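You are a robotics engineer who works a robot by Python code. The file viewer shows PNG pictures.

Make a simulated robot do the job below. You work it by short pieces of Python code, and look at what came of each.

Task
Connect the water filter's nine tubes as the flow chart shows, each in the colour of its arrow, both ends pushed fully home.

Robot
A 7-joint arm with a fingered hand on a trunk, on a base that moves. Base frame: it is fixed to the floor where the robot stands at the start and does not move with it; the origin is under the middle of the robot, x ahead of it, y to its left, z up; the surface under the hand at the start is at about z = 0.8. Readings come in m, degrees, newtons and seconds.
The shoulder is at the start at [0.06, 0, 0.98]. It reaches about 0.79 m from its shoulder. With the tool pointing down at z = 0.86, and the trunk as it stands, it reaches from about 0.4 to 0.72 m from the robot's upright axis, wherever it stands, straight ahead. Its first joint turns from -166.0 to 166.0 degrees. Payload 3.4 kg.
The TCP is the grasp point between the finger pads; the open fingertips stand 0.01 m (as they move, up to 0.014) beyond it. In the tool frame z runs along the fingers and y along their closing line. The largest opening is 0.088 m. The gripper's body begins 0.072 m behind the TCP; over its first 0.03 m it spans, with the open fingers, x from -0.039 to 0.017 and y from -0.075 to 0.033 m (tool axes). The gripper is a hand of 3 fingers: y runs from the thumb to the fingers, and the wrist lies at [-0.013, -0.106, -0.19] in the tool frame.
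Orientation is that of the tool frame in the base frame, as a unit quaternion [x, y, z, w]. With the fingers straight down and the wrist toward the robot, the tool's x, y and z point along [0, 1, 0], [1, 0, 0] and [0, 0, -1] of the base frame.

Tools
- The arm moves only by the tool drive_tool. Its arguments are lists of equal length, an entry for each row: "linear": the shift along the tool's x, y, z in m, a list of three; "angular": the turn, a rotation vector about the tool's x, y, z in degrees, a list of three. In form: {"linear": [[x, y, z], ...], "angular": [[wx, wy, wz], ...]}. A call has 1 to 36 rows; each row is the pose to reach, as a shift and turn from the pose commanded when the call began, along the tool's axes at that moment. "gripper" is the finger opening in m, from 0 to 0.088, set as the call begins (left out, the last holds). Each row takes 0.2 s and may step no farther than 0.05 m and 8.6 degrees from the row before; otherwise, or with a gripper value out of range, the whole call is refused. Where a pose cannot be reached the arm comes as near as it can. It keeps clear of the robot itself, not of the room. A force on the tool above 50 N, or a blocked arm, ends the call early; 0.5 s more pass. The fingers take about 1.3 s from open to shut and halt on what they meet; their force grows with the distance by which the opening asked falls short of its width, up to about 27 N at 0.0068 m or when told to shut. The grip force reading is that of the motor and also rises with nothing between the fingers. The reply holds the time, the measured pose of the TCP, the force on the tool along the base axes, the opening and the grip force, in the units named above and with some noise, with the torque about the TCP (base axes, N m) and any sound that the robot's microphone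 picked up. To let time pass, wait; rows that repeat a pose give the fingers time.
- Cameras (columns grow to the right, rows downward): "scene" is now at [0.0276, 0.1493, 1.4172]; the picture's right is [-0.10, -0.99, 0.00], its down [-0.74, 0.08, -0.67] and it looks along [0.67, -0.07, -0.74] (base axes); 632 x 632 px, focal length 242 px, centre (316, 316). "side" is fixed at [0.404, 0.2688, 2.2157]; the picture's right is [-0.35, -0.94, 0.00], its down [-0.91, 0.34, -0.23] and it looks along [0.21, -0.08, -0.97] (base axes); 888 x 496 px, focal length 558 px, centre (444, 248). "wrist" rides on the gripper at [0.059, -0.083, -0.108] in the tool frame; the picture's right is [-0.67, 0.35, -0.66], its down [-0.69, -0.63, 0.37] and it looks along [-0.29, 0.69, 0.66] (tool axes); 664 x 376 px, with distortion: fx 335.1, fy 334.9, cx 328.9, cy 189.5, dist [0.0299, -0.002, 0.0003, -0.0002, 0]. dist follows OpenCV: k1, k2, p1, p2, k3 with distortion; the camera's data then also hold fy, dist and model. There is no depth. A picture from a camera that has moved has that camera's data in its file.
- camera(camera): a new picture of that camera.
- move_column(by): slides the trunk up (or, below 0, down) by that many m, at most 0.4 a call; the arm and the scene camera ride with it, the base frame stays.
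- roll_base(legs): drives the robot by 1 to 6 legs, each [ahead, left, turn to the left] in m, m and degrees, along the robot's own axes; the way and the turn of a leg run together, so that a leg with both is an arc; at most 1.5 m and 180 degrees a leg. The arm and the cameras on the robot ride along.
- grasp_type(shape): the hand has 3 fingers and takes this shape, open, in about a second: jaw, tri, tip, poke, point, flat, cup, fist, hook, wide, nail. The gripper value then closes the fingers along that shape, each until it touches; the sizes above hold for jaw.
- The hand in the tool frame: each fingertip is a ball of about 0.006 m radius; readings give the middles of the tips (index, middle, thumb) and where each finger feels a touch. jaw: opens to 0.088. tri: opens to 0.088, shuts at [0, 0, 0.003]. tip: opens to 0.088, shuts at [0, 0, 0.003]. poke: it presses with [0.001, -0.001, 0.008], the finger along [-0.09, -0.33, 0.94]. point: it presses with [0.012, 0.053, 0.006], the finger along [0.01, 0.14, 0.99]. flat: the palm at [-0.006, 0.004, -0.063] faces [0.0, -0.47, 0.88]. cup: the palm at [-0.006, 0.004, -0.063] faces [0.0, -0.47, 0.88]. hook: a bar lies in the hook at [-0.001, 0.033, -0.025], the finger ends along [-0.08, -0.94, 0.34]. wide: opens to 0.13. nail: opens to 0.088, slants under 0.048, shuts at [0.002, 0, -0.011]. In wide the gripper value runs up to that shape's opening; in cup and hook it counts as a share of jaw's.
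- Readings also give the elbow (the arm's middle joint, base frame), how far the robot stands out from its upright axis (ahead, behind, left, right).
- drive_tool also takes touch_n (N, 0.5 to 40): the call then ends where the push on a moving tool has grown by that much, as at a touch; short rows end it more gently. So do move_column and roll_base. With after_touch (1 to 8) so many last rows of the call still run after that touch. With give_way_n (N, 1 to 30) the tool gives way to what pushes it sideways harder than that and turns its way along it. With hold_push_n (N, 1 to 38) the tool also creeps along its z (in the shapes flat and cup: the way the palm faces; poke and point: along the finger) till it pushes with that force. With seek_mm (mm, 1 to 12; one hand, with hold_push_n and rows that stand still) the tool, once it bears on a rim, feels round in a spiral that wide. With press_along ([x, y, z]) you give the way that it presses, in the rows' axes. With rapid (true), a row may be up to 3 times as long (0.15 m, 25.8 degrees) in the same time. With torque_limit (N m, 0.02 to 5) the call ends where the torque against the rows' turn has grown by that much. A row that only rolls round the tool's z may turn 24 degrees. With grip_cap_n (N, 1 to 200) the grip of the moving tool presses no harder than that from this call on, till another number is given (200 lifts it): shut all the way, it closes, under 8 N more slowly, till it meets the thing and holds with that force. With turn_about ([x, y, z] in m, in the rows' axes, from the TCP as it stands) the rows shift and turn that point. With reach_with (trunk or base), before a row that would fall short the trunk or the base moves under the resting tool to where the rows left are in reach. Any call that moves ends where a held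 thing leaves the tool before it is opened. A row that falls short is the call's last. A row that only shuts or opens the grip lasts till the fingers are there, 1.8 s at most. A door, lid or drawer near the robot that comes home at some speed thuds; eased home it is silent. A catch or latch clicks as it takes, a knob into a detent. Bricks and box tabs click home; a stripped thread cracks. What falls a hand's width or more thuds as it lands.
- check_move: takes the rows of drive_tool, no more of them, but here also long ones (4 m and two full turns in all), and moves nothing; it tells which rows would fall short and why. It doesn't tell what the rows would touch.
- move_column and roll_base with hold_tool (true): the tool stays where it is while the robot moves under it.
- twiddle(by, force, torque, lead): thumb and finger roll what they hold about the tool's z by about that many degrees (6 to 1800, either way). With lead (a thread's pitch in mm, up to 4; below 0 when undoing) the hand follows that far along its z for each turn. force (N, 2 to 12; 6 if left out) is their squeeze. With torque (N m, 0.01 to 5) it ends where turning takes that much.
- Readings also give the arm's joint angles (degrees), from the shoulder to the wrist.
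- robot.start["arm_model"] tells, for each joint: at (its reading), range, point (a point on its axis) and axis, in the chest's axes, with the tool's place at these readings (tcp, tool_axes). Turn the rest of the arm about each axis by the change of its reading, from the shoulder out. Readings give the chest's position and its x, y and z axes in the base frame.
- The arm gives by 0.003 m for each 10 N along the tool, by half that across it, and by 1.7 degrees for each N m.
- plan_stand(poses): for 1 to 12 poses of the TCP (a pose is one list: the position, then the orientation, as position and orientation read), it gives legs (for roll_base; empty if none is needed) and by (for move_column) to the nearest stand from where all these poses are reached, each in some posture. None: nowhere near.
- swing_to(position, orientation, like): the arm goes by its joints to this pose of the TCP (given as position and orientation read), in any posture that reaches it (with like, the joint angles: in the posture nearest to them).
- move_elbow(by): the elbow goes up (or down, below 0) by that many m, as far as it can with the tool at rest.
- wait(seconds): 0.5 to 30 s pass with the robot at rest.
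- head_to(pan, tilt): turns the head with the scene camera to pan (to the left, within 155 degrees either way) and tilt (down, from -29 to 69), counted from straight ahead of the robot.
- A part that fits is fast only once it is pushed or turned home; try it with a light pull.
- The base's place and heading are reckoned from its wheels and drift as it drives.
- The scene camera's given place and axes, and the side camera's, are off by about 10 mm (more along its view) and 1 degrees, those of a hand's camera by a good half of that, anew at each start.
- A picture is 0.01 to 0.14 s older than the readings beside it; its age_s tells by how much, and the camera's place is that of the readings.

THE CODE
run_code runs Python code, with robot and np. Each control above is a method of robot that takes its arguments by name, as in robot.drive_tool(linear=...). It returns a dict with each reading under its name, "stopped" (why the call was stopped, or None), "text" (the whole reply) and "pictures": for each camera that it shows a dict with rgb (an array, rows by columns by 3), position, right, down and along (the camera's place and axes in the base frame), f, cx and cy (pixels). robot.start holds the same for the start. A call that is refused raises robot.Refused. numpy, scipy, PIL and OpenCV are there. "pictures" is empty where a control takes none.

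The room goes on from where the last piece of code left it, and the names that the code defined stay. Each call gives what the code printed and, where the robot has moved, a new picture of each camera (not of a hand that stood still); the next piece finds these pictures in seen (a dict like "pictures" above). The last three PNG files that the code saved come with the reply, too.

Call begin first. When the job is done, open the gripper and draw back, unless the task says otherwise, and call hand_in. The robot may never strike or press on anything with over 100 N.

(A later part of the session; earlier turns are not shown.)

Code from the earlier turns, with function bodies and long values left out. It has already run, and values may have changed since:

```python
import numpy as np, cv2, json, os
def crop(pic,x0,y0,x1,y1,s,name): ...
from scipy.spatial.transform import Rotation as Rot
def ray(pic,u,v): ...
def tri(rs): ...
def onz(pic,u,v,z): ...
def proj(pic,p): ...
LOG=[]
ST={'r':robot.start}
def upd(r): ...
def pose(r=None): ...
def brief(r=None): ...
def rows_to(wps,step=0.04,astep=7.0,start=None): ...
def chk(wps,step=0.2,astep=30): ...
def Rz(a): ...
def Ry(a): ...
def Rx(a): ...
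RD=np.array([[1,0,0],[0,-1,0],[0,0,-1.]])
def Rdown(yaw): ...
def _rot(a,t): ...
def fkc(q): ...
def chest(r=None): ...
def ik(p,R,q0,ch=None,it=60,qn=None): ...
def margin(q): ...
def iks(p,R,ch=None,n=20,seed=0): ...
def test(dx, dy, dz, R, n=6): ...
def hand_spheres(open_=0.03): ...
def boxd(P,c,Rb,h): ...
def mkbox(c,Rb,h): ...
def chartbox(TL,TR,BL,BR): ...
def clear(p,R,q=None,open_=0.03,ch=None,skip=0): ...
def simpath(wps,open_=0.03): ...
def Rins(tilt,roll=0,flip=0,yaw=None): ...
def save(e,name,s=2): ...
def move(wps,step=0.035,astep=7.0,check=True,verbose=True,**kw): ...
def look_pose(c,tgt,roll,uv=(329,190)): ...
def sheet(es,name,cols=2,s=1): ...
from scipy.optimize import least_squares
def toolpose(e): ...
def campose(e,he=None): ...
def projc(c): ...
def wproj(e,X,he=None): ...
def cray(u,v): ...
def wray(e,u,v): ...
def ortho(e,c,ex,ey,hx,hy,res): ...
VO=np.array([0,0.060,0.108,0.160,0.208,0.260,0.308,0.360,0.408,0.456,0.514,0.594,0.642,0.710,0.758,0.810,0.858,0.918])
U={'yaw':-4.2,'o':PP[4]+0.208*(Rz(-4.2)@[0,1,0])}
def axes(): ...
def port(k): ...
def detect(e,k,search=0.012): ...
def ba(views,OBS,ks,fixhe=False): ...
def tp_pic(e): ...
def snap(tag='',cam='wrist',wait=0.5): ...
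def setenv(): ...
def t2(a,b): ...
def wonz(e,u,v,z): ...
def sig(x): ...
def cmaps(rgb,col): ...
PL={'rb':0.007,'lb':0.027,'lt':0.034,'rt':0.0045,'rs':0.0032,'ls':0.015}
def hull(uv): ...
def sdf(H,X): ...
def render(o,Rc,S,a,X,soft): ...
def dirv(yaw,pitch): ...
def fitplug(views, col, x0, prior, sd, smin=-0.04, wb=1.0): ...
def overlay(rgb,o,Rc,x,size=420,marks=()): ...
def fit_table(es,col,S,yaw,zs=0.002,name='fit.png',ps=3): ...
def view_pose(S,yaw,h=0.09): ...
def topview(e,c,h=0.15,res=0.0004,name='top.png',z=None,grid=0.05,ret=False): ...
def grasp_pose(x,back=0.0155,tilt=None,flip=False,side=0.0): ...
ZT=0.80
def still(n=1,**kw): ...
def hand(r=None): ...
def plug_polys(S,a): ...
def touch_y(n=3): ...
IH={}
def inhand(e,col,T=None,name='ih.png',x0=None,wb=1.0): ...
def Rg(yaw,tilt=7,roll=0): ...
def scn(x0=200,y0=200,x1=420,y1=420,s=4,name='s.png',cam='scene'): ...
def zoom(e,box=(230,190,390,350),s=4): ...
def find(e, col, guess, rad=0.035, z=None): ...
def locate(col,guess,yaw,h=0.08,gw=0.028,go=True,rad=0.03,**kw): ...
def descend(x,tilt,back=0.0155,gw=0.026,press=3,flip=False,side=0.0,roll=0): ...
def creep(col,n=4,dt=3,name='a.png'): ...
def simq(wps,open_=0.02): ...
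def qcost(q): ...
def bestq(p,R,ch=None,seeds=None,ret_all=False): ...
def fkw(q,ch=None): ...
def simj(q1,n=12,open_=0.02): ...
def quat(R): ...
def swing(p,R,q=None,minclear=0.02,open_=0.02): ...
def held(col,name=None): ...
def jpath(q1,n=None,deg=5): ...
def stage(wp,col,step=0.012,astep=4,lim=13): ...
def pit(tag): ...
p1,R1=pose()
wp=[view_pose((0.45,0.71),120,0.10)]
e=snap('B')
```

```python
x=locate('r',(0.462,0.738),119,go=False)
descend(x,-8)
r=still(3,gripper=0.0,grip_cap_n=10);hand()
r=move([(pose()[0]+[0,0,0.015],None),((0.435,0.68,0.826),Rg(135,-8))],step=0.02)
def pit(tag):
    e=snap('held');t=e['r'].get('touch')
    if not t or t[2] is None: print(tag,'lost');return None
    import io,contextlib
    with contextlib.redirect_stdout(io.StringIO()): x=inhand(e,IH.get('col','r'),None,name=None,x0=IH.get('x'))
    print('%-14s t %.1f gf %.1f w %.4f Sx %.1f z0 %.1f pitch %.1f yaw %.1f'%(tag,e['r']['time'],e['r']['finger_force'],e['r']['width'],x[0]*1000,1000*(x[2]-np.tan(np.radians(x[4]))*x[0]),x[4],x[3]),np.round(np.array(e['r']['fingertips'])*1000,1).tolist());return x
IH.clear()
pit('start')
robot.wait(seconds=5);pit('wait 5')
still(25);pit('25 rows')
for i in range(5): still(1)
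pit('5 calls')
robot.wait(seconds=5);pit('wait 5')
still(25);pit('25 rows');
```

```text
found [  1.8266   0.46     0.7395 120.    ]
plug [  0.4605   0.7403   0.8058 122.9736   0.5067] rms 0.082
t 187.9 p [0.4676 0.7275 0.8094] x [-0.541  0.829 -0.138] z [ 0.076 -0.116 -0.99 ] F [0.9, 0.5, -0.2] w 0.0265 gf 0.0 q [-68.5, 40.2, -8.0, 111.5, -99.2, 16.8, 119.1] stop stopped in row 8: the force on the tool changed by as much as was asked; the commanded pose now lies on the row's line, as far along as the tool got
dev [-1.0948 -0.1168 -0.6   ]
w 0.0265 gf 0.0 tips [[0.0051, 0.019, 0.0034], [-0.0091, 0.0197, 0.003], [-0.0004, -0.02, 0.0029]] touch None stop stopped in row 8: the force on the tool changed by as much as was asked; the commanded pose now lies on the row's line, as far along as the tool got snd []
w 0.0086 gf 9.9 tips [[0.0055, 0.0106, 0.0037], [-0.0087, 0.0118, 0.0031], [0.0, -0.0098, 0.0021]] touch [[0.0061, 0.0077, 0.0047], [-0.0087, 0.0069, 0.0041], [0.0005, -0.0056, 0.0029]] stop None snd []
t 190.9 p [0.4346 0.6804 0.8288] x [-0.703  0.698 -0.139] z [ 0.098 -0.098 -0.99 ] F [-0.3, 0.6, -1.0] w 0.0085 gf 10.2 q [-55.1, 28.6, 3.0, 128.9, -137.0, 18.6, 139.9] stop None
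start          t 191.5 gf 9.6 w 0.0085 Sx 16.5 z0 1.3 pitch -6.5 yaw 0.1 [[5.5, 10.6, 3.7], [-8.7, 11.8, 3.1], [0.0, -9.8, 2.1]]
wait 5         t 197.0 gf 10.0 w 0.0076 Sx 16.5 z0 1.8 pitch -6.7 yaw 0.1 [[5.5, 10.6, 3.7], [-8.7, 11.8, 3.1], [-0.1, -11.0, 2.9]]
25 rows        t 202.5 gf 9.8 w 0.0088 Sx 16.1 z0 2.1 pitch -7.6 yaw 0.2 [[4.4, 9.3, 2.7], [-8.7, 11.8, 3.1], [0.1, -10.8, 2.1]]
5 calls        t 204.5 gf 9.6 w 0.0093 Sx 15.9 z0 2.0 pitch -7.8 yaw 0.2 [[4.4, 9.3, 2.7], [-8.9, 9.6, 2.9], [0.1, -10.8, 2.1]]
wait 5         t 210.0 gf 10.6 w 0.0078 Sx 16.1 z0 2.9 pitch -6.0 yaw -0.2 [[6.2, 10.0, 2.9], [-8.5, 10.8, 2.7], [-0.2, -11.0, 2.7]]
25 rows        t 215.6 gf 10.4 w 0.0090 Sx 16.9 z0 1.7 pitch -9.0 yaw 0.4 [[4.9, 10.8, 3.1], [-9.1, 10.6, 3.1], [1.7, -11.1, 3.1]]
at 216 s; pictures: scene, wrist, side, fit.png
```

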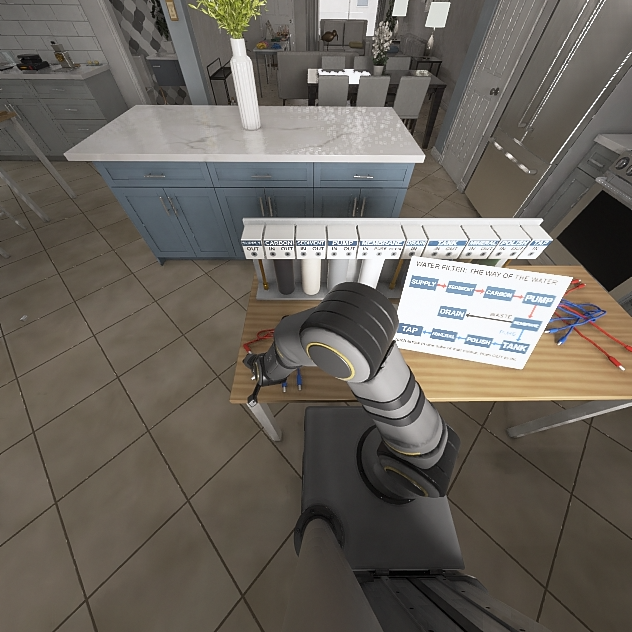

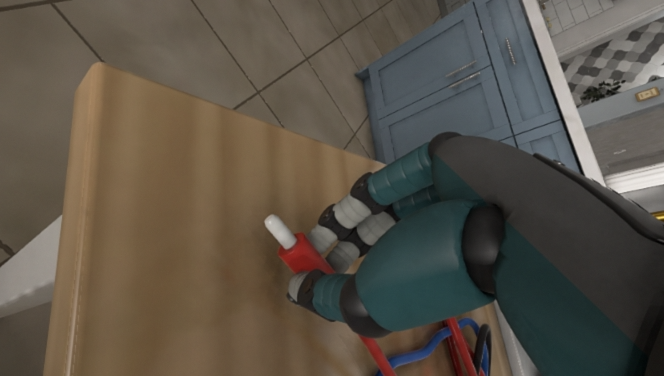

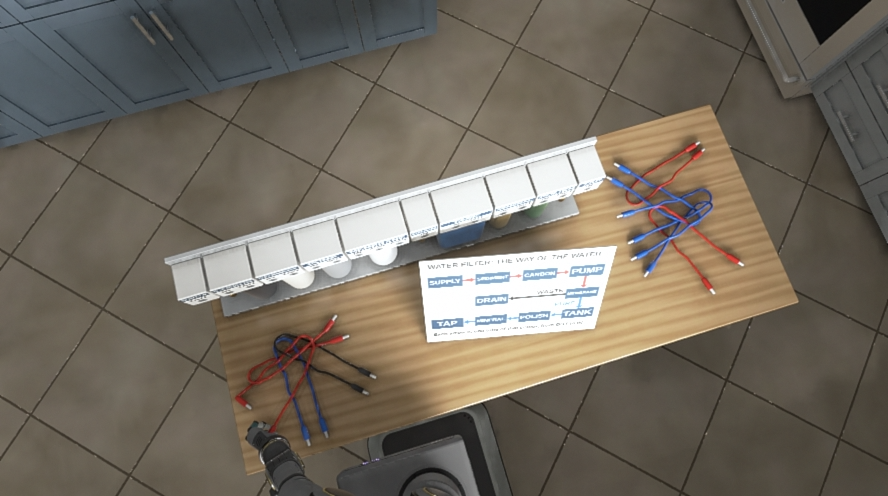

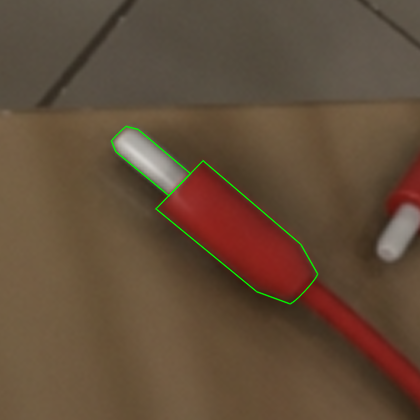

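```python
def regrasp(tilt,cap,yaw=135,pos=None,shape=None,press=3):
    p1,R1=pose()
    move(((p1[0],p1[1],0.8125),None),step=0.006,verbose=False)
    still(2,gripper=0.026)
    p1,R1=pose();S=p1+R1[:,0]*0.016
    move((p1+[0,0,0.03],None),verbose=False)
    if shape: upd(robot.grasp_type(shape=shape))
    x=locate('r',S[:2],yaw,h=0.07,name=None)
    p,R=grasp_pose(x,0.0155,tilt);p[2]=ZT+0.010
    move([(p+[0,0,0.025],R),(p+[0,0,0.007],R)],gripper=0.026,verbose=False)
    move((p+[0,0,-0.008],R),step=0.002,touch_n=press,verbose=False)
    still(3,gripper=0.0,grip_cap_n=cap)
    move((pose()[0]+[0,0,0.015],None),verbose=False);IH.clear()
def cycle(tilt,n=1):
    lo=((0.435,0.68,0.826),Rg(135,tilt));hi=((0.485,0.64,0.92),Rg(125,tilt))
    move(lo,verbose=False);pit('low')
    for i in range(n):
        move(hi,step=0.02,verbose=False);x=pit(' high')
        if x is None: return
        if abs(x[4])<14: still(10);x=pit(' high+2s')
        move(lo,step=0.02,verbose=False);x=pit('low')
        if x is None or abs(x[4])>14: return
regrasp(2,10);cycle(2,2)
regrasp(2,18);cycle(2,2)
```

```text
found [  1.8462   0.4257   0.6902 138.    ]
plug [  0.4259   0.6912   0.8053 134.5157  -0.2856] rms 0.079
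t 223.4 p [0.4368 0.6803 0.8113] x [-0.698  0.715  0.034] z [-0.028  0.021 -0.999] F [-0.6, -0.8, -0.7] w 0.0252 gf 0.1 q [-20.7, 37.3, 31.7, 128.3, -146.0, 22.5, 136.9] stop stopped in row 7: the force on the tool changed by as much as was asked; the commanded pose now lies on the row's line, as far along as the tool got
low            t 226.7 gf 9.3 w 0.0090 Sx 15.9 z0 1.6 pitch 6.0 yaw -0.1 [[4.9, 10.2, 4.3], [-10.1, 10.7, 2.5], [-0.8, -11.7, 2.0]]
 high          t 229.0 gf 10.1 w 0.0084 Sx 16.6 z0 1.5 pitch 2.1 yaw -0.2 [[4.9, 8.8, 4.7], [-10.1, 10.7, 2.5], [1.0, -12.4, 2.8]]
 high+2s       t 232.4 gf 9.9 w 0.0087 Sx 16.3 z0 1.5 pitch 2.4 yaw -0.4 [[4.9, 8.8, 4.7], [-10.1, 10.7, 2.5], [0.5, -12.6, 2.8]]
low            t 234.9 gf 10.4 w 0.0087 Sx 16.1 z0 2.1 pitch 2.0 yaw 0.0 [[4.9, 8.8, 4.7], [-10.1, 10.7, 2.5], [0.5, -12.6, 2.8]]
 high          t 237.6 gf 10.5 w 0.0087 Sx 16.0 z0 2.5 pitch -1.6 yaw -0.4 [[5.2, 8.8, 4.3], [-10.1, 10.7, 2.5], [0.5, -12.6, 2.8]]
 high+2s       t 240.6 gf 9.9 w 0.0074 Sx 16.3 z0 2.9 pitch -1.8 yaw -0.7 [[6.2, 8.3, 4.7], [-9.1, 10.3, 3.6], [0.7, -11.2, 3.4]]
low            t 243.6 gf 10.0 w 0.0081 Sx 16.6 z0 2.8 pitch -2.0 yaw 0.0 [[6.2, 8.3, 4.7], [-9.1, 10.3, 3.6], [0.8, -12.3, 3.2]]
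found [  1.8753   0.422    0.6888 138.    ]
plug [  0.4225   0.6898   0.8049 138.9003  -0.672 ] rms 0.082
t 251.0 p [0.4343 0.6793 0.8106] x [-0.752  0.659  0.033] z [-0.023  0.024 -0.999] F [0.5, 0.3, 0.4] w 0.0258 gf 0.1 q [-11.6, 40.6, 39.4, 128.7, -146.5, 23.2, 128.0] stop stopped in row 6: the force on the tool changed by as much as was asked; the commanded pose now lies on the row's line, as far along as the tool got
low            t 254.6 gf 17.7 w 0.0078 Sx 16.4 z0 0.5 pitch 13.5 yaw -1.3 [[7.2, 9.0, 2.6], [-7.9, 11.5, 3.9], [-1.8, -10.8, 2.1]]
 high          t 257.5 gf 17.6 w 0.0064 Sx 18.0 z0 0.9 pitch 2.5 yaw -0.2 [[5.1, 9.7, 2.2], [-9.5, 9.2, 3.0], [-0.2, -10.9, 2.5]]
 high+2s       t 260.7 gf 17.8 w 0.0070 Sx 18.2 z0 1.0 pitch 3.4 yaw -0.3 [[5.1, 9.7, 2.2], [-8.3, 9.9, 2.9], [1.2, -10.9, 3.3]]
low            t 263.5 gf 18.3 w 0.0068 Sx 18.1 z0 1.2 pitch 3.8 yaw 0.4 [[5.1, 9.7, 2.2], [-9.6, 10.3, 2.5], [1.2, -10.9, 3.3]]
 high          t 265.9 gf 17.9 w 0.0078 Sx 17.4 z0 1.3 pitch 4.7 yaw -0.7 [[5.1, 9.7, 2.2], [-9.6, 10.3, 2.5], [-1.4, -11.6, 1.7]]
 high+2s       t 268.4 gf 17.8 w 0.0079 Sx 17.6 z0 1.4 pitch 4.6 yaw -0.7 [[5.1, 9.7, 2.2], [-8.8, 10.2, 3.1], [0.4, -11.0, 2.8]]
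low            t 271.1 gf 18.1 w 0.0079 Sx 18.0 z0 2.2 pitch 3.6 yaw -0.3 [[5.1, 9.7, 2.2], [-8.8, 10.2, 3.1], [0.4, -11.0, 2.8]]
at 271 s; pictures: scene, wrist, side
```

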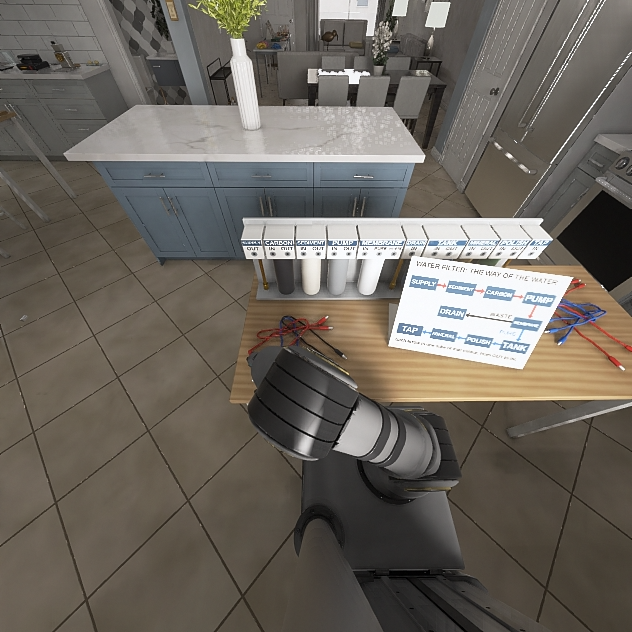

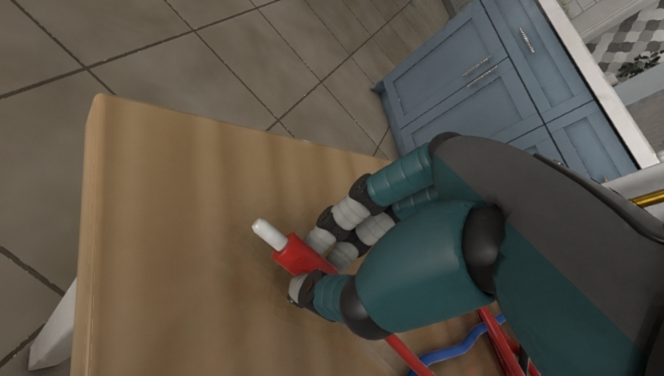

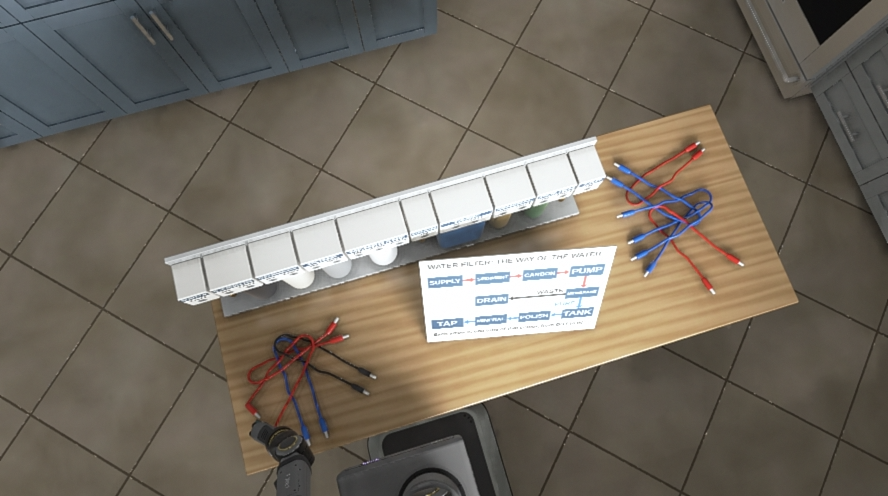

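```python
p1,R1=pose()
move(((p1[0],p1[1],0.8125),None),step=0.006,verbose=False);still(2,gripper=0.026);move((pose()[0]+[0,0,0.06],None))
def test2(dx,dy,dz,R):
    ch=(np.zeros(3),np.eye(3));best=None
    az=-np.degrees(np.arctan2(dy+0.1,dx-0.06))
    for s in(0,-40,40):
        q,e=ik((dx,dy,dz),R,[az+0.5*s,40,s,60,-30,70,100],ch,it=30)
        if e<1e-3 and (best is None or margin(q)>margin(best)): best=q
        if best is not None and margin(best)>20: break
    return best
dys=(-0.3,-0.2,-0.1,0,0.1,0.15,0.2,0.25,0.3)
print(dys)
for dx in(0.60,0.64):
  for roll in (-10,0,15,30):
    s=''
    for dy in dys:
        q=test2(dx,dy,-0.09,Rg(0,3,roll));s+='  --' if q is None else '%4d'%margin(q)
    print(dx,'%4d'%roll,s)
cp,cR=chest();print(cR.T@(port(0)-cp),cR.T@(port(3)-cp))
```

```text
t 274.4 p [0.4361 0.6787 0.8729] x [-0.701  0.712  0.034] z [-0.017  0.031 -0.999] F [-0.7, 0.7, 0.0] w 0.0268 gf 0.1 q [-86.0, 23.2, -35.7, 131.5, -47.8, -13.1, 59.7] stop None
(-0.3, -0.2, -0.1, 0, 0.1, 0.15, 0.2, 0.25, 0.3)
0.6  -10   47  47  39  29  13  --  --  --  --
0.6    0   37  46  41  33  20  --  --  --  --
0.6   15   --  41  41  37  29  21  --  --  --
0.6   30   --  28  39  39  36  33  26  --  --
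0.64  -10   --  32  32  --  --  --  --  --  --
0.64    0   --  21  32  14  --  --  --  --  --
0.64   15   --  --  25  24  --  --  --  --  --
0.64   30   --  --  --  26  --  --  --  --  --
[ 0.6069  0.3521 -0.0581] [ 0.6085  0.1986 -0.0583]
at 274 s; pictures: scene, wrist, side
```

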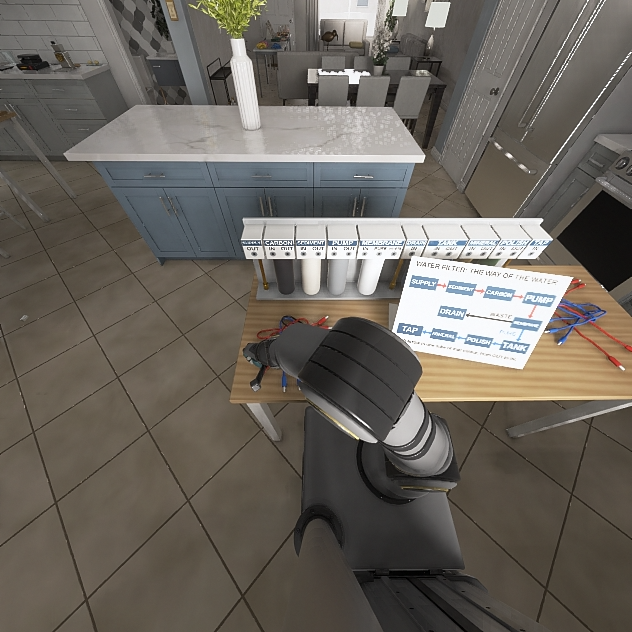

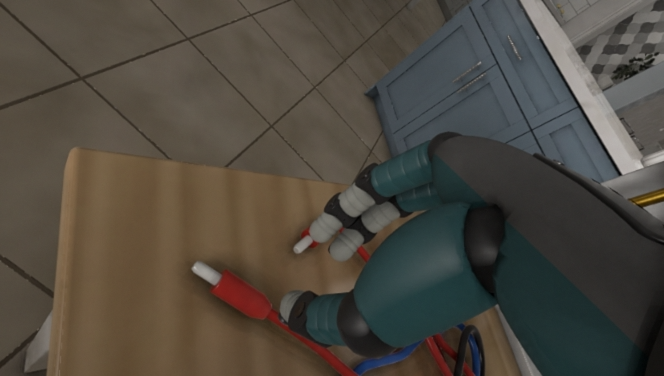

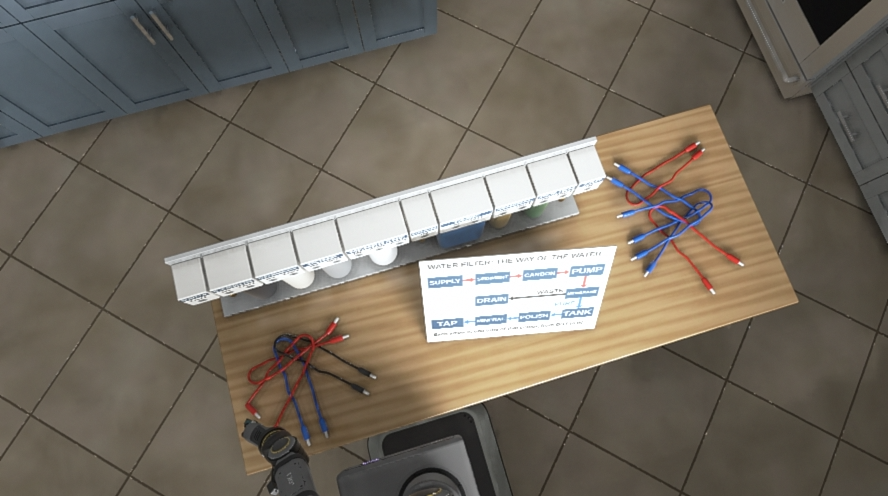

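```python
def goq(p,R,q=None,minclear=0.02,open_=0.026,deg=6,**kw):
    q=bestq(p,R) if q is None else ik(p,R,q)[0]
    assert q is not None,'no ik'
    m,_,_=simj(q,20,open_);assert min(m.values())>minclear,m
    wp=jpath(q,deg=deg);wp[-1]=(np.array(p,float),R)
    return move(wp,step=0.045,astep=8,**kw)
move((pose()[0]+[0.02,-0.02,0.08],None))
try:
    swing(np.array([0.58,0.55,1.08]),Rg(60,10,10),q=ik((0.58,0.55,1.08),Rg(60,10,10),[0,10,30,100,-30,60,70])[0])
except robot.Refused as ex:
    print(ex);goq((0.58,0.55,1.08),Rg(60,10,10),[0,10,30,100,-30,60,70])
upd(robot.move_column(by=0.03))
upd(robot.head_to(pan=30,tilt=68));s=scn(150,150,450,450,3)
```

```text
t 275.8 p [0.4559 0.6606 0.9522] x [-0.701  0.712  0.034] z [-0.017  0.031 -0.999] F [-0.5, -0.7, -0.6] w 0.0268 gf 0.1 q [-85.9, 6.2, -40.4, 130.1, -138.2, -10.0, 140.0] stop None
t 278.4 p [0.5803 0.55   1.0802] x [0.52  0.838 0.168] z [-0.061  0.232 -0.971] F [-0.2, 0.0, -0.2] w 0.0268 gf 0.1 q [-4.1, 7.3, 31.2, 99.9, -28.3, 55.7, 77.0] stop None
at 281 s; pictures: scene, wrist, side, s.png
```

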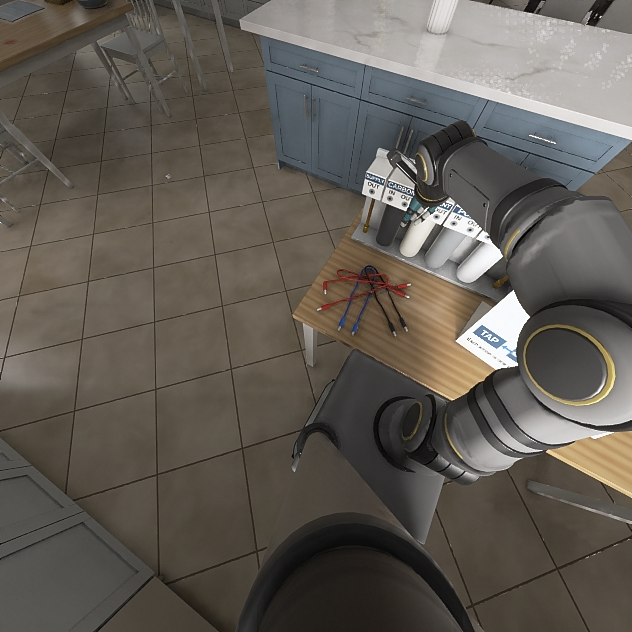

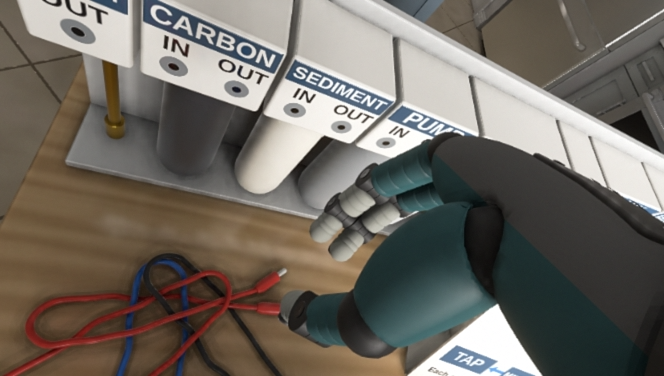

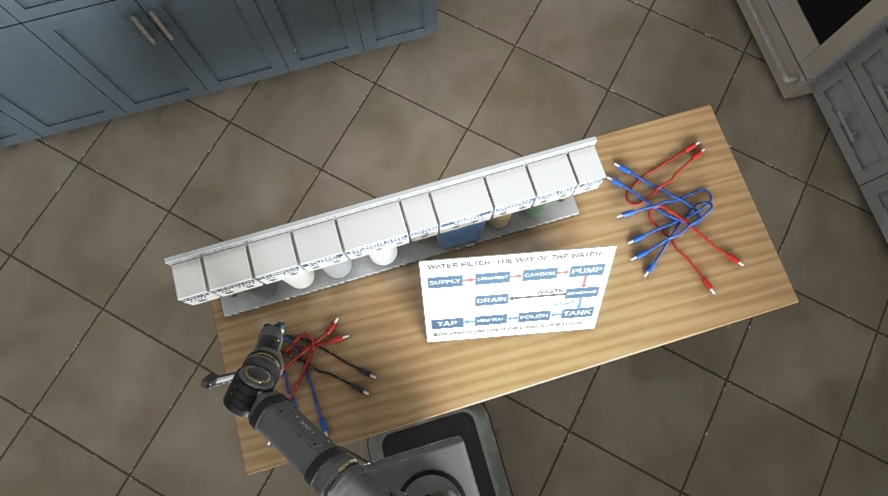

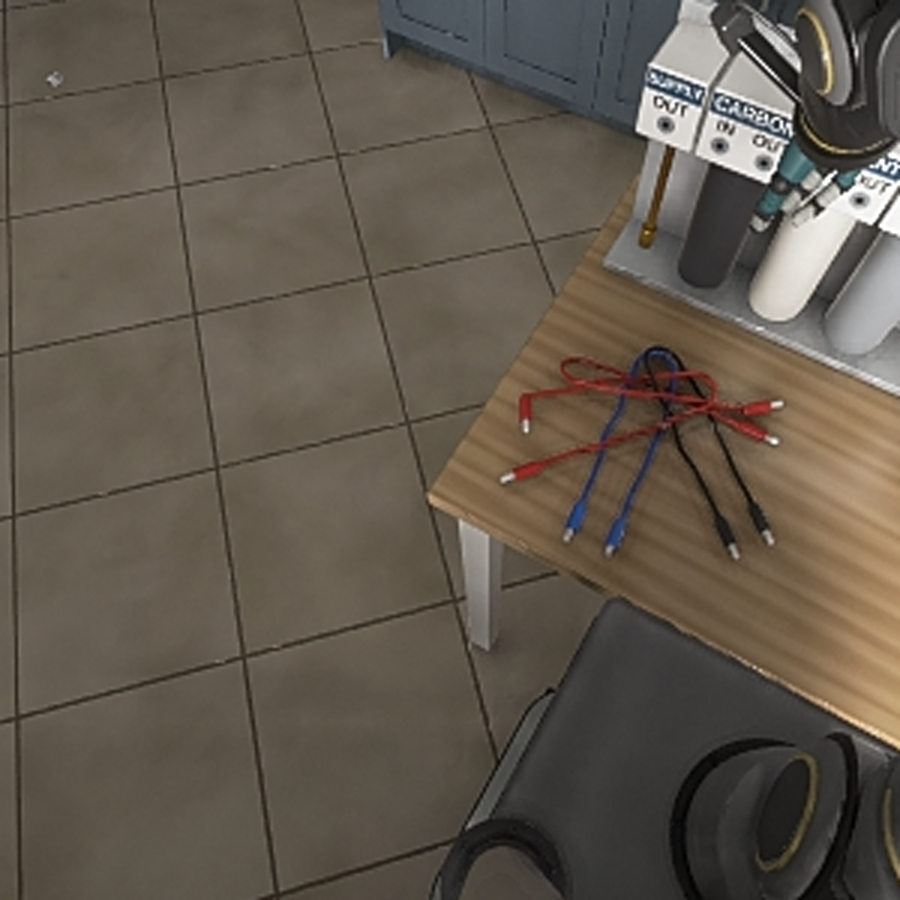

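```python
cp,cR=chest();loc=lambda p:cR.T@(p-[cp[0],cp[1],0])
sp=s['pic']
for nm,uv,z in(('leg near corner',(488,651),0),('leg far right',(497,636),0),('leg left',(470,641),0),('base corner',(553,690),0.08),('base corner',(553,690),0.15),('plate corner',(612,598),0.955),('table corner',(428,497),0.80),('table edge',(880,738),0.80)):
    print(nm,loc(onz(sp,150+uv[0]/3,150+uv[1]/3,z)))
print(ST['r']['stands out'],ST['r']['trunk travel left (down, up)'],cp)
```

```text
leg near corner [0.2201 0.3423 0.0002]
leg far right [0.2566 0.3417 0.0002]
leg left [0.2192 0.3854 0.0002]
base corner [0.2063 0.1873 0.0801]
base corner [0.1961 0.1874 0.1501]
plate corner [0.1642 0.1811 0.9551]
table corner [0.2111 0.3997 0.8003]
table edge [ 0.2163 -0.1009  0.7998]
[0.5, 0.262, 0.298, 0.253] [-0.583, 0.007] [0.1111 0.3718 1.1087]
at 281 s; pictures: none, as the robot has not moved
```

```python
e=[e for e in LOG if e['tag']=='held'][-1]
topview(e,(0.40,0.70),0.09,0.0003,z=0.80,grid=0.02)
for uv in((87,130),(75,370),(125,98),(300,139)): print(wonz(e,*uv,0.80),loc(wonz(e,*uv,0.80)))
```

```text
[0.3578 0.7481 0.8   ] [0.2207 0.3916 0.8002]
[0.3534 0.6649 0.8   ] [0.2221 0.3083 0.8002]
[0.3714 0.7666 0.8   ] [0.233  0.411  0.8003]
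[0.4649 0.7616 0.8   ] [0.3267 0.4123 0.8002]
at 281 s; pictures: top.png
```

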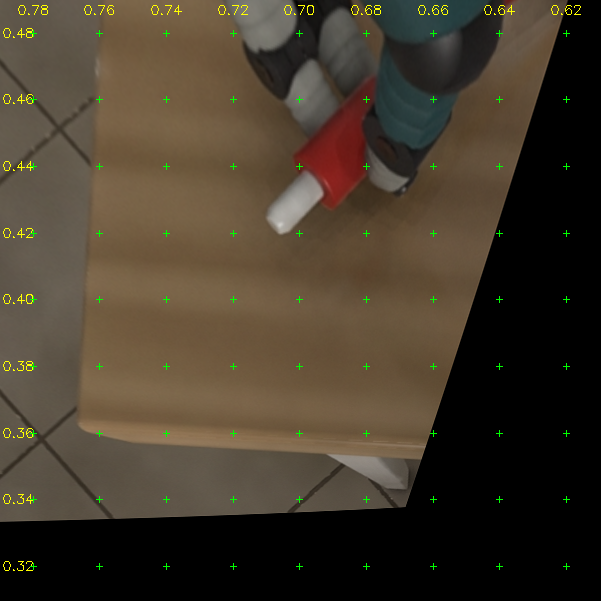

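```python
topview(e,(0.40,0.72),0.1,0.0005,z=0.0,grid=0.02)
o_,_=campose(e);p_=np.array([0.343,0.668,0.8]);f_=o_+(p_-o_)*o_[2]/(o_[2]-0.8);print(f_,loc(f_))
```

```text
[0.3789 0.7028 0.    ] [0.2446 0.3485 0.0002]
at 281 s; pictures: top.png
```

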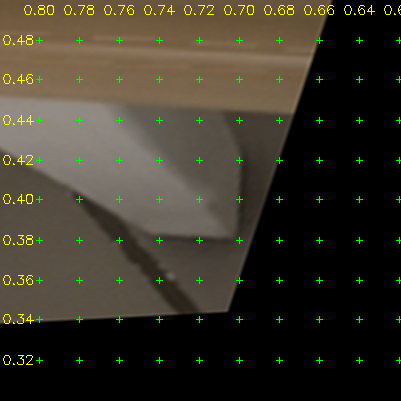

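```python
def roll(legs,**kw):
    r=upd(robot.roll_base(legs=legs,**kw));print('roll stop:',r['stopped'],r.get('heard'));r=upd(robot.wait(seconds=1));cp,cR=chest();print('chest',cp,'hdg %.2f'%np.degrees(np.arctan2(cR[1,0],cR[0,0])));return r
def localize(es,ks=range(18),thr=0.9,update=True,fit_yaw=True,search=0.012):
    ob=[]
    for e in es:
        for k in ks:
            d=detect(e,k,search)
            if d is not None and d[0]>thr: ob.append((e,k,d[1]))
    print('ports seen',[k for _,k,_ in ob])
    if not ob: return None
    km=int(round(np.mean([k for _,k,_ in ob])));c0=port(km);y0=U['yaw']
    def f(x):
        V=Rz(y0+x[3])[:,1];r=[wproj(e,c0+x[:3]*1e-3-(VO[k]-VO[km])*V)-uv for e,k,uv in ob]
        return np.r_[np.concatenate(r)/0.3,x[:3]/[8,8,0.7],x[3]/(0.5 if fit_yaw else 0.02)]
    s=least_squares(f,np.zeros(4),loss='soft_l1');sd=np.sqrt(np.diag(np.linalg.inv(s.jac.T@s.jac)))
    print('shift mm/deg',s.x.round(2),'sd',sd.round(2),'rms px %.2f'%(0.3*np.sqrt(np.mean(s.fun[:-4]**2))))
    if update:
        U['yaw']=y0+s.x[3];U['o']=c0+s.x[:3]*1e-3+VO[km]*Rz(U['yaw'])[:,1];setenv()
    return s.x
upd(robot.head_to(pan=-10,tilt=55))
roll([[-0.02,0,0.5]]);print(loc(chest()[0]))
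roll([[0,0.29,0]])
w=((0.63,0.63,1.03),Rg(25,20,0));print(simpath([w]));move(w)
e=snap('ports');localize([e]);print(U);cp,cR=chest();print(cR.T@(port(0)-cp))
```

```text
roll stop: None None
chest [0.0926 0.3734 1.1081] hdg -3.42
[-0.0181 -0.0006  1.1081]
roll stop: None None
chest [0.1084 0.6588 1.1083] hdg -3.21
({'table': 0.2221, 'unit': 0.0829, 'chart': 0.345}, 0.0, array([  5.,  10.,  16., 116., -58.,  38., 121.]), 30.6)
t 289.3 p [0.6276 0.6275 1.0285] x [0.851 0.397 0.343] z [ 0.311  0.146 -0.939] F [0.0, 1.6, -0.3] w 0.0268 gf 0.0 q [4.6, 9.7, 14.5, 117.2, -58.4, 37.2, 121.0] stop None
ports seen [0, 1, 2, 3, 4, 5, 6, 7, 8, 9]
shift mm/deg [ 0.62 -4.48 -0.41  0.03] sd [0.12 0.12 0.13 0.04] rms px 0.07
{'yaw': np.float64(-3.2985226391650024), 'o': array([0.7412, 0.6776, 1.021 ])}
[ 0.6312  0.0548 -0.087 ]
at 290 s; pictures: scene, wrist, side
```

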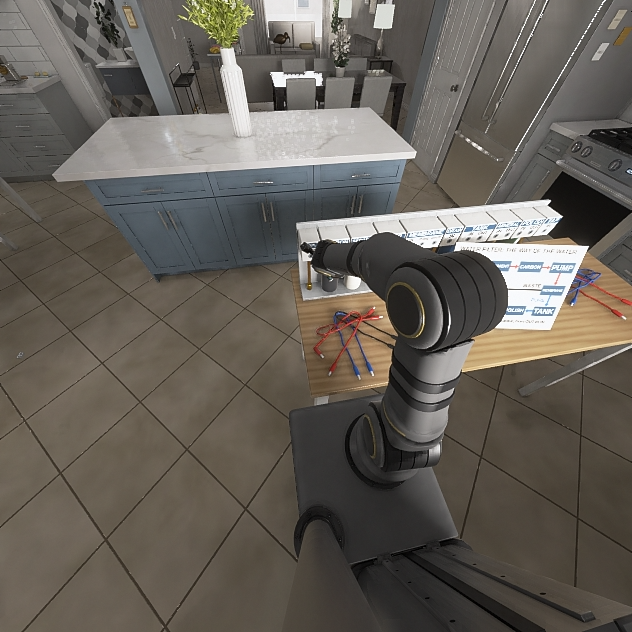

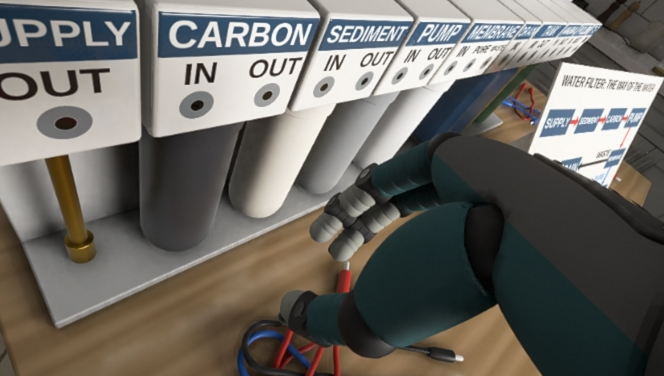

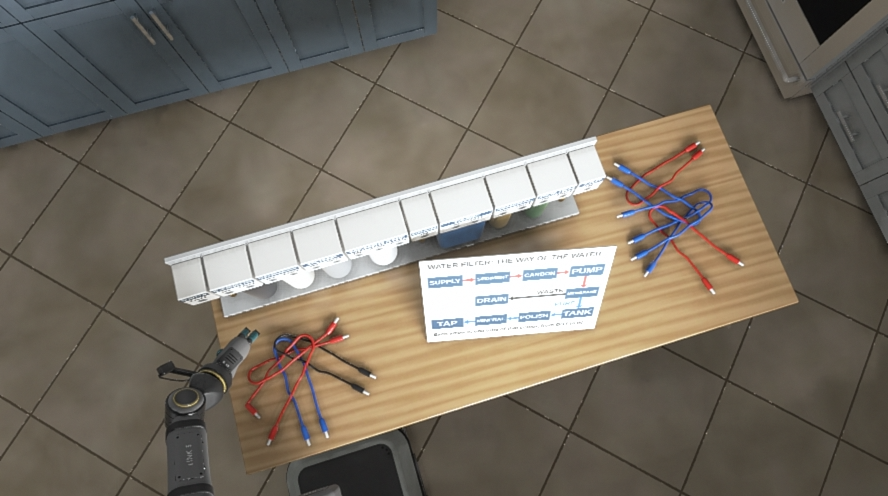

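```python
def shortest(a,b):
    v=np.cross(a,b);n=np.linalg.norm(v)
    return np.eye(3) if n<1e-9 else Rot.from_rotvec(v/n*np.arctan2(n,a@b)).as_matrix()
OFF=np.zeros(2)   # learned aim offset (left, up)
def ins_pose(k,d,roll=0,S=None,a=None,off=(0,0),droop=0):
    # tool pose with the plug's tip d before the face of port k
    S=IH['S'] if S is None else S;a=IH['a'] if a is None else a
    N,V,Z=axes();R=Rz(U['yaw'])@Ry(droop)@Rx(roll)@RD@shortest(a,np.array([1.,0,0]))
    tip=port(k)-N*d+V*(off[0]+OFF[0])+Z*(off[1]+OFF[1])
    return tip-R@(S+a*PL['ls']),R
def tipstate(k):
    p,R=pose();N,V,Z=axes();t=p+R@(IH['S']+IH['a']*PL['ls'])-port(k);a=R@IH['a']
    return np.array([t@N,t@V,t@Z])*1000,np.degrees([a@V,a@Z])
goq(*view_pose((0.425,0.685),138,0.08))
x=locate('r',(0.424,0.685),138,go=False)
descend(x,3)
still(3,gripper=0.0,grip_cap_n=16);move((pose()[0]+[0,0,0.015],None));IH.clear();x,e=held('r','ih.png')
wp=[((0.47,0.65,0.90),Rg(105,15)),((0.55,0.57,0.98),Rg(50,20,10)),ins_pose(3,0.075,10)]
simq(wp+[ins_pose(3,-0.016,10)])
```

```text
Traceback (most recent call last):
  File "code50", line 15, in <module>
    goq(*view_pose((0.425,0.685),138,0.08))
    ~~~^^^^^^^^^^^^^^^^^^^^^^^^^^^^^^^^^^^^
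  File "code45", line 4, in goq
    assert q is not None,'no ik'
           ^^^^^^^^^^^^^
AssertionError: no ik
at 290 s; pictures: none, as the robot has not moved
```

```python
roll([[0,-0.18,0]])
e=snap('ports');localize([e])
def vpose(S,yaw,h=0.08,roll=0,tilt=0):
    R=Rg(yaw,tilt,roll);return np.array([S[0],S[1],ZT+0.007])-R@np.array([0.045,0.035*h/0.09,h]),R
for w in(vpose((0.424,0.68),138,0.08,15),grasp_pose(np.array([0.424,0.68,0.807,138,0]),tilt=3),ins_pose(3,-0.016,15,S=np.array([0.016,-0.002,0.003]),a=dirv(0,0))):
    print(bestq(*w))
```

```text
roll stop: None None
chest [0.0988 0.4854 1.1088] hdg -3.15
ports seen [4, 5, 6, 7, 8, 9]
shift mm/deg [ 0.29  3.41  0.55 -0.04] sd [0.21 0.2  0.22 0.08] rms px 0.12
[-11.2926  15.3353  15.365  134.2597  26.1861  12.1807 -50.4514]
[ -55.8139   38.8366  -27.2743  139.7343  139.0189   41.8818 -148.68  ]
[-18.3967  62.8206 -19.3524  28.0029  -4.5785  94.0609  98.7595]
at 293 s; pictures: scene, wrist, side
```

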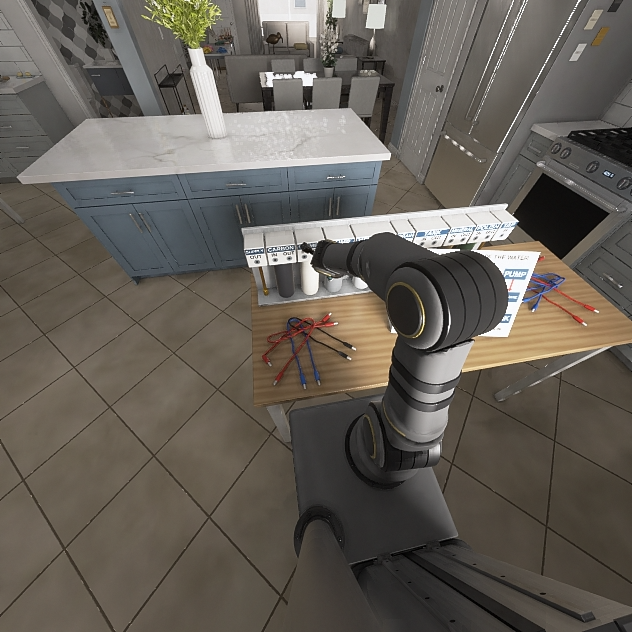

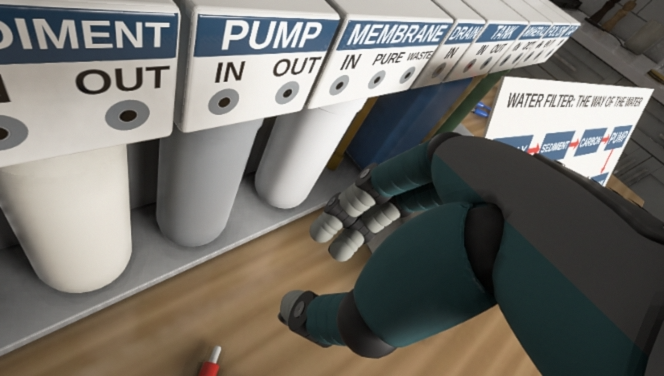

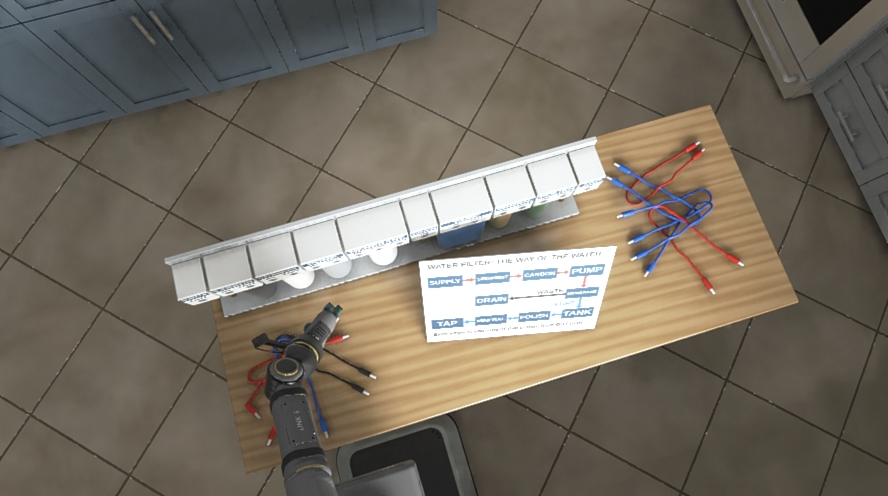

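```python
goq(*vpose((0.424,0.68),138,0.08,15))
x=locate('r',(0.424,0.685),138,go=False)
descend(x,3)
still(3,gripper=0.0,grip_cap_n=16);move((pose()[0]+[0,0,0.015],None));IH.clear();x,e=held('r','ih.png')
wp=[((0.49,0.64,0.90),Rg(100,12,10)),((0.56,0.57,0.98),Rg(50,15,15)),ins_pose(3,0.085,15)]
simq(wp+[ins_pose(3,-0.016,15)])
```

```text
t 299.2 p [0.4526 0.6451 0.8905] x [-0.742  0.671  0.001] z [-0.173 -0.191 -0.966] F [0.2, 0.3, -1.1] w 0.0268 gf 0.0 q [20.8, 22.6, 48.9, 134.1, -32.1, 12.5, 2.1] stop None
found [  1.8631   0.4215   0.689  138.    ]
plug [  0.4219   0.6902   0.8034 138.5902  -0.7843] rms 0.079
t 303.6 p [0.4335 0.6802 0.81  ] x [-0.745  0.665  0.051] z [-0.038  0.034 -0.999] F [0.5, -0.9, 1.6] w 0.0268 gf 0.1 q [-12.2, 35.7, 14.7, 139.1, -24.2, -27.6, -3.8] stop stopped in row 8: the force on the tool changed by as much as was asked; the commanded pose now lies on the row's line, as far along as the tool got
dev [-0.1267  0.3177  0.    ]
w 0.0268 gf 0.1 tips [[0.0047, 0.0192, 0.0034], [-0.0092, 0.0184, 0.0032], [0.0, -0.0203, 0.0021]] touch [None, [-0.013, 0.017, 0.01], None] stop stopped in row 8: the force on the tool changed by as much as was asked; the commanded pose now lies on the row's line, as far along as the tool got snd []
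t 306.0 p [0.434  0.6798 0.8267] x [-0.747  0.663  0.056] z [-0.037  0.042 -0.998] F [0.4, 0.3, -0.4] w 0.0088 gf 15.1 q [-10.1, 31.8, 16.7, 140.7, -26.2, -25.8, -1.4] stop None
F [-0.26, 0.07, 0.14] w 0.0088 inhand S [ 0.0151 -0.0001  0.0021] yaw,pitch [0.9418 5.7052] tip [0.0306 0.0002 0.0036] z@0 0.0006 rms 0.158
   [0.49 0.64 0.9 ] [ -0.  16.  23. 135. -12.   1.  24.] e 0.0000 {'table': 0.029, 'unit': 0.1936, 'chart': 0.3309}
   [0.56 0.57 0.98] [-30.   9. -14. 123. -19.  26.  76.] e 0.0001 {'table': 0.0976, 'unit': 0.1308, 'chart': 0.272}
   [0.6172 0.534  1.022 ] [-33.  27. -21.  89. -15.  67. 112.] e 0.0000 {'table': 0.1727, 'unit': 0.0858, 'chart': 0.2472}
   [0.718  0.5281 1.022 ] [-22.  53. -18.  47.  -8.  81. 104.] e 0.0001 {'table': 0.2121, 'unit': 0.0004, 'chart': 0.2464}
at 307 s; pictures: scene, wrist, side, fit.png, ih.png
```

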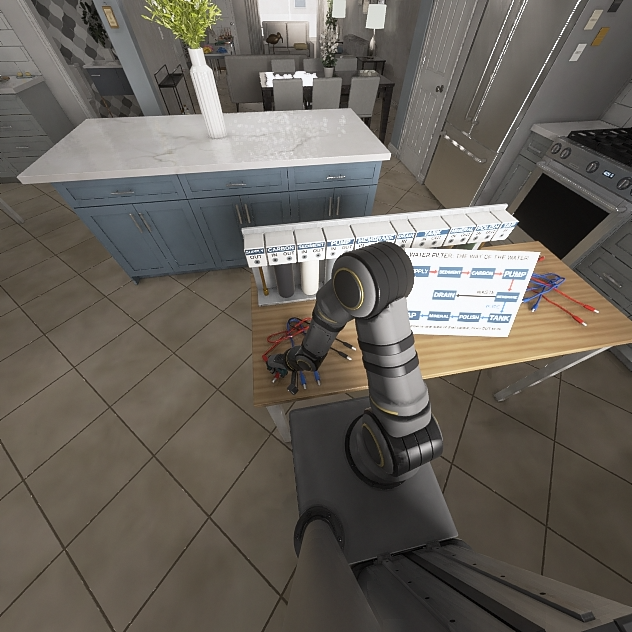

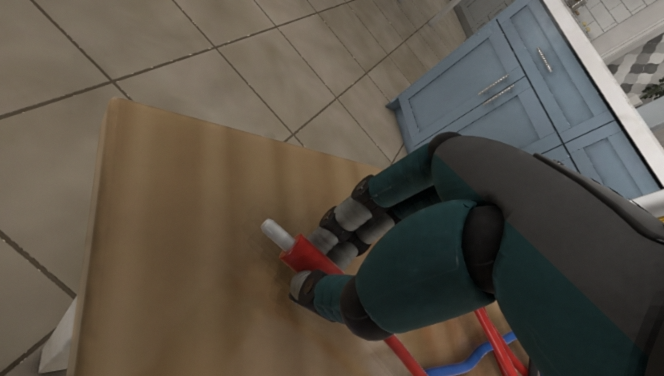

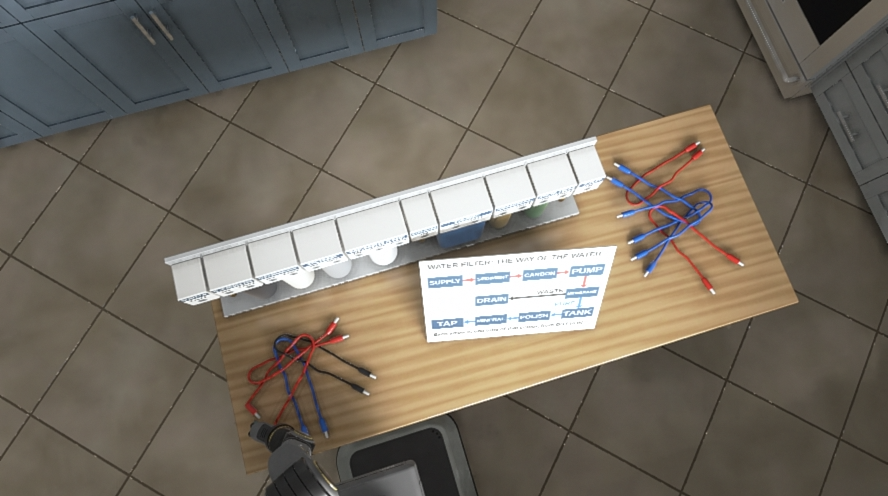

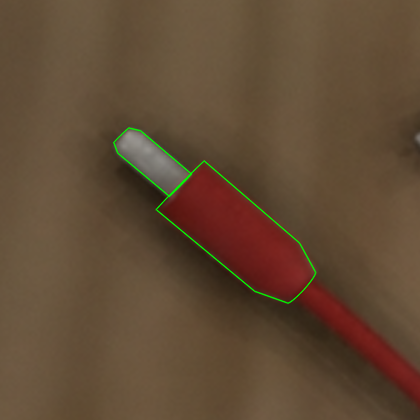

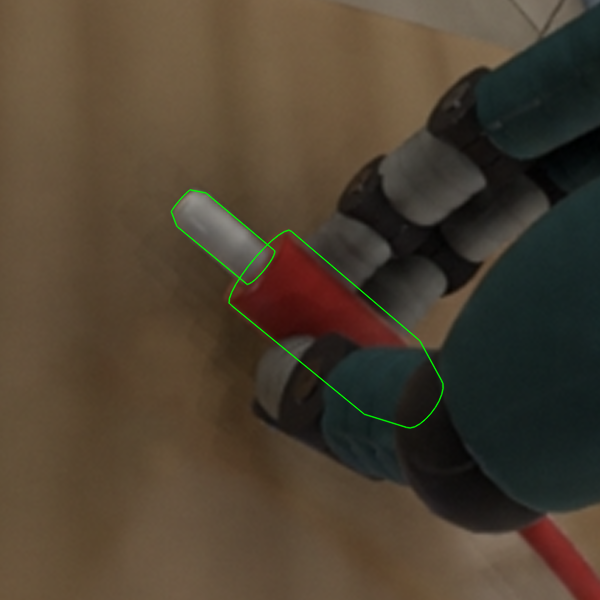

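```python
def cmaps(rgb,col):
    f=rgb.astype('f4')+1;R,G,B=f[...,0],f[...,1],f[...,2];mx=f.max(2)
    if col=='r': body=sig(((R-np.maximum(G,B))/R-0.47)/0.04)*sig((R-30)/5)
    elif col=='b': body=sig(((B-R)/B-0.22)/0.06)*sig(((B-G)/B-0.17)/0.04)
    else: body=sig((62-mx)/5)*sig((B/R-0.68)/0.04)
    white=sig((B/R-0.74)/0.04)*sig((R/B-0.75)/0.04)*sig((f.min(2)-(68 if col=='k' else 50))/5)
    return body,white
r=move(wp,step=0.02,astep=6)
x,e=held('r','ih.png');localize([e]);print(tipstate(3))
```

```text
t 312.1 p [0.6159 0.5349 1.0187] x [ 0.993 -0.063  0.099] z [ 0.111  0.251 -0.962] F [0.1, -0.5, -0.5] w 0.0092 gf 15.6 q [-37.4, 28.0, -26.2, 89.1, -11.9, 66.2, 110.5] stop None
F [-0.02, 0.06, -0.33] w 0.0092 inhand S [ 0.0146 -0.0006  0.0017] yaw,pitch [0.825  2.0792] tip [ 0.0301 -0.0004  0.0022] z@0 0.0011 rms 0.221
ports seen [3]
shift mm/deg [-1.82  0.96 -0.01  0.  ] sd [0.37 0.3  0.7  0.5 ] rms px 0.00
(array([-85.054 ,   0.3921,  -1.9391]), array([-0.5587,  3.4369]))
at 313 s; pictures: scene, wrist, side, ih.png
```

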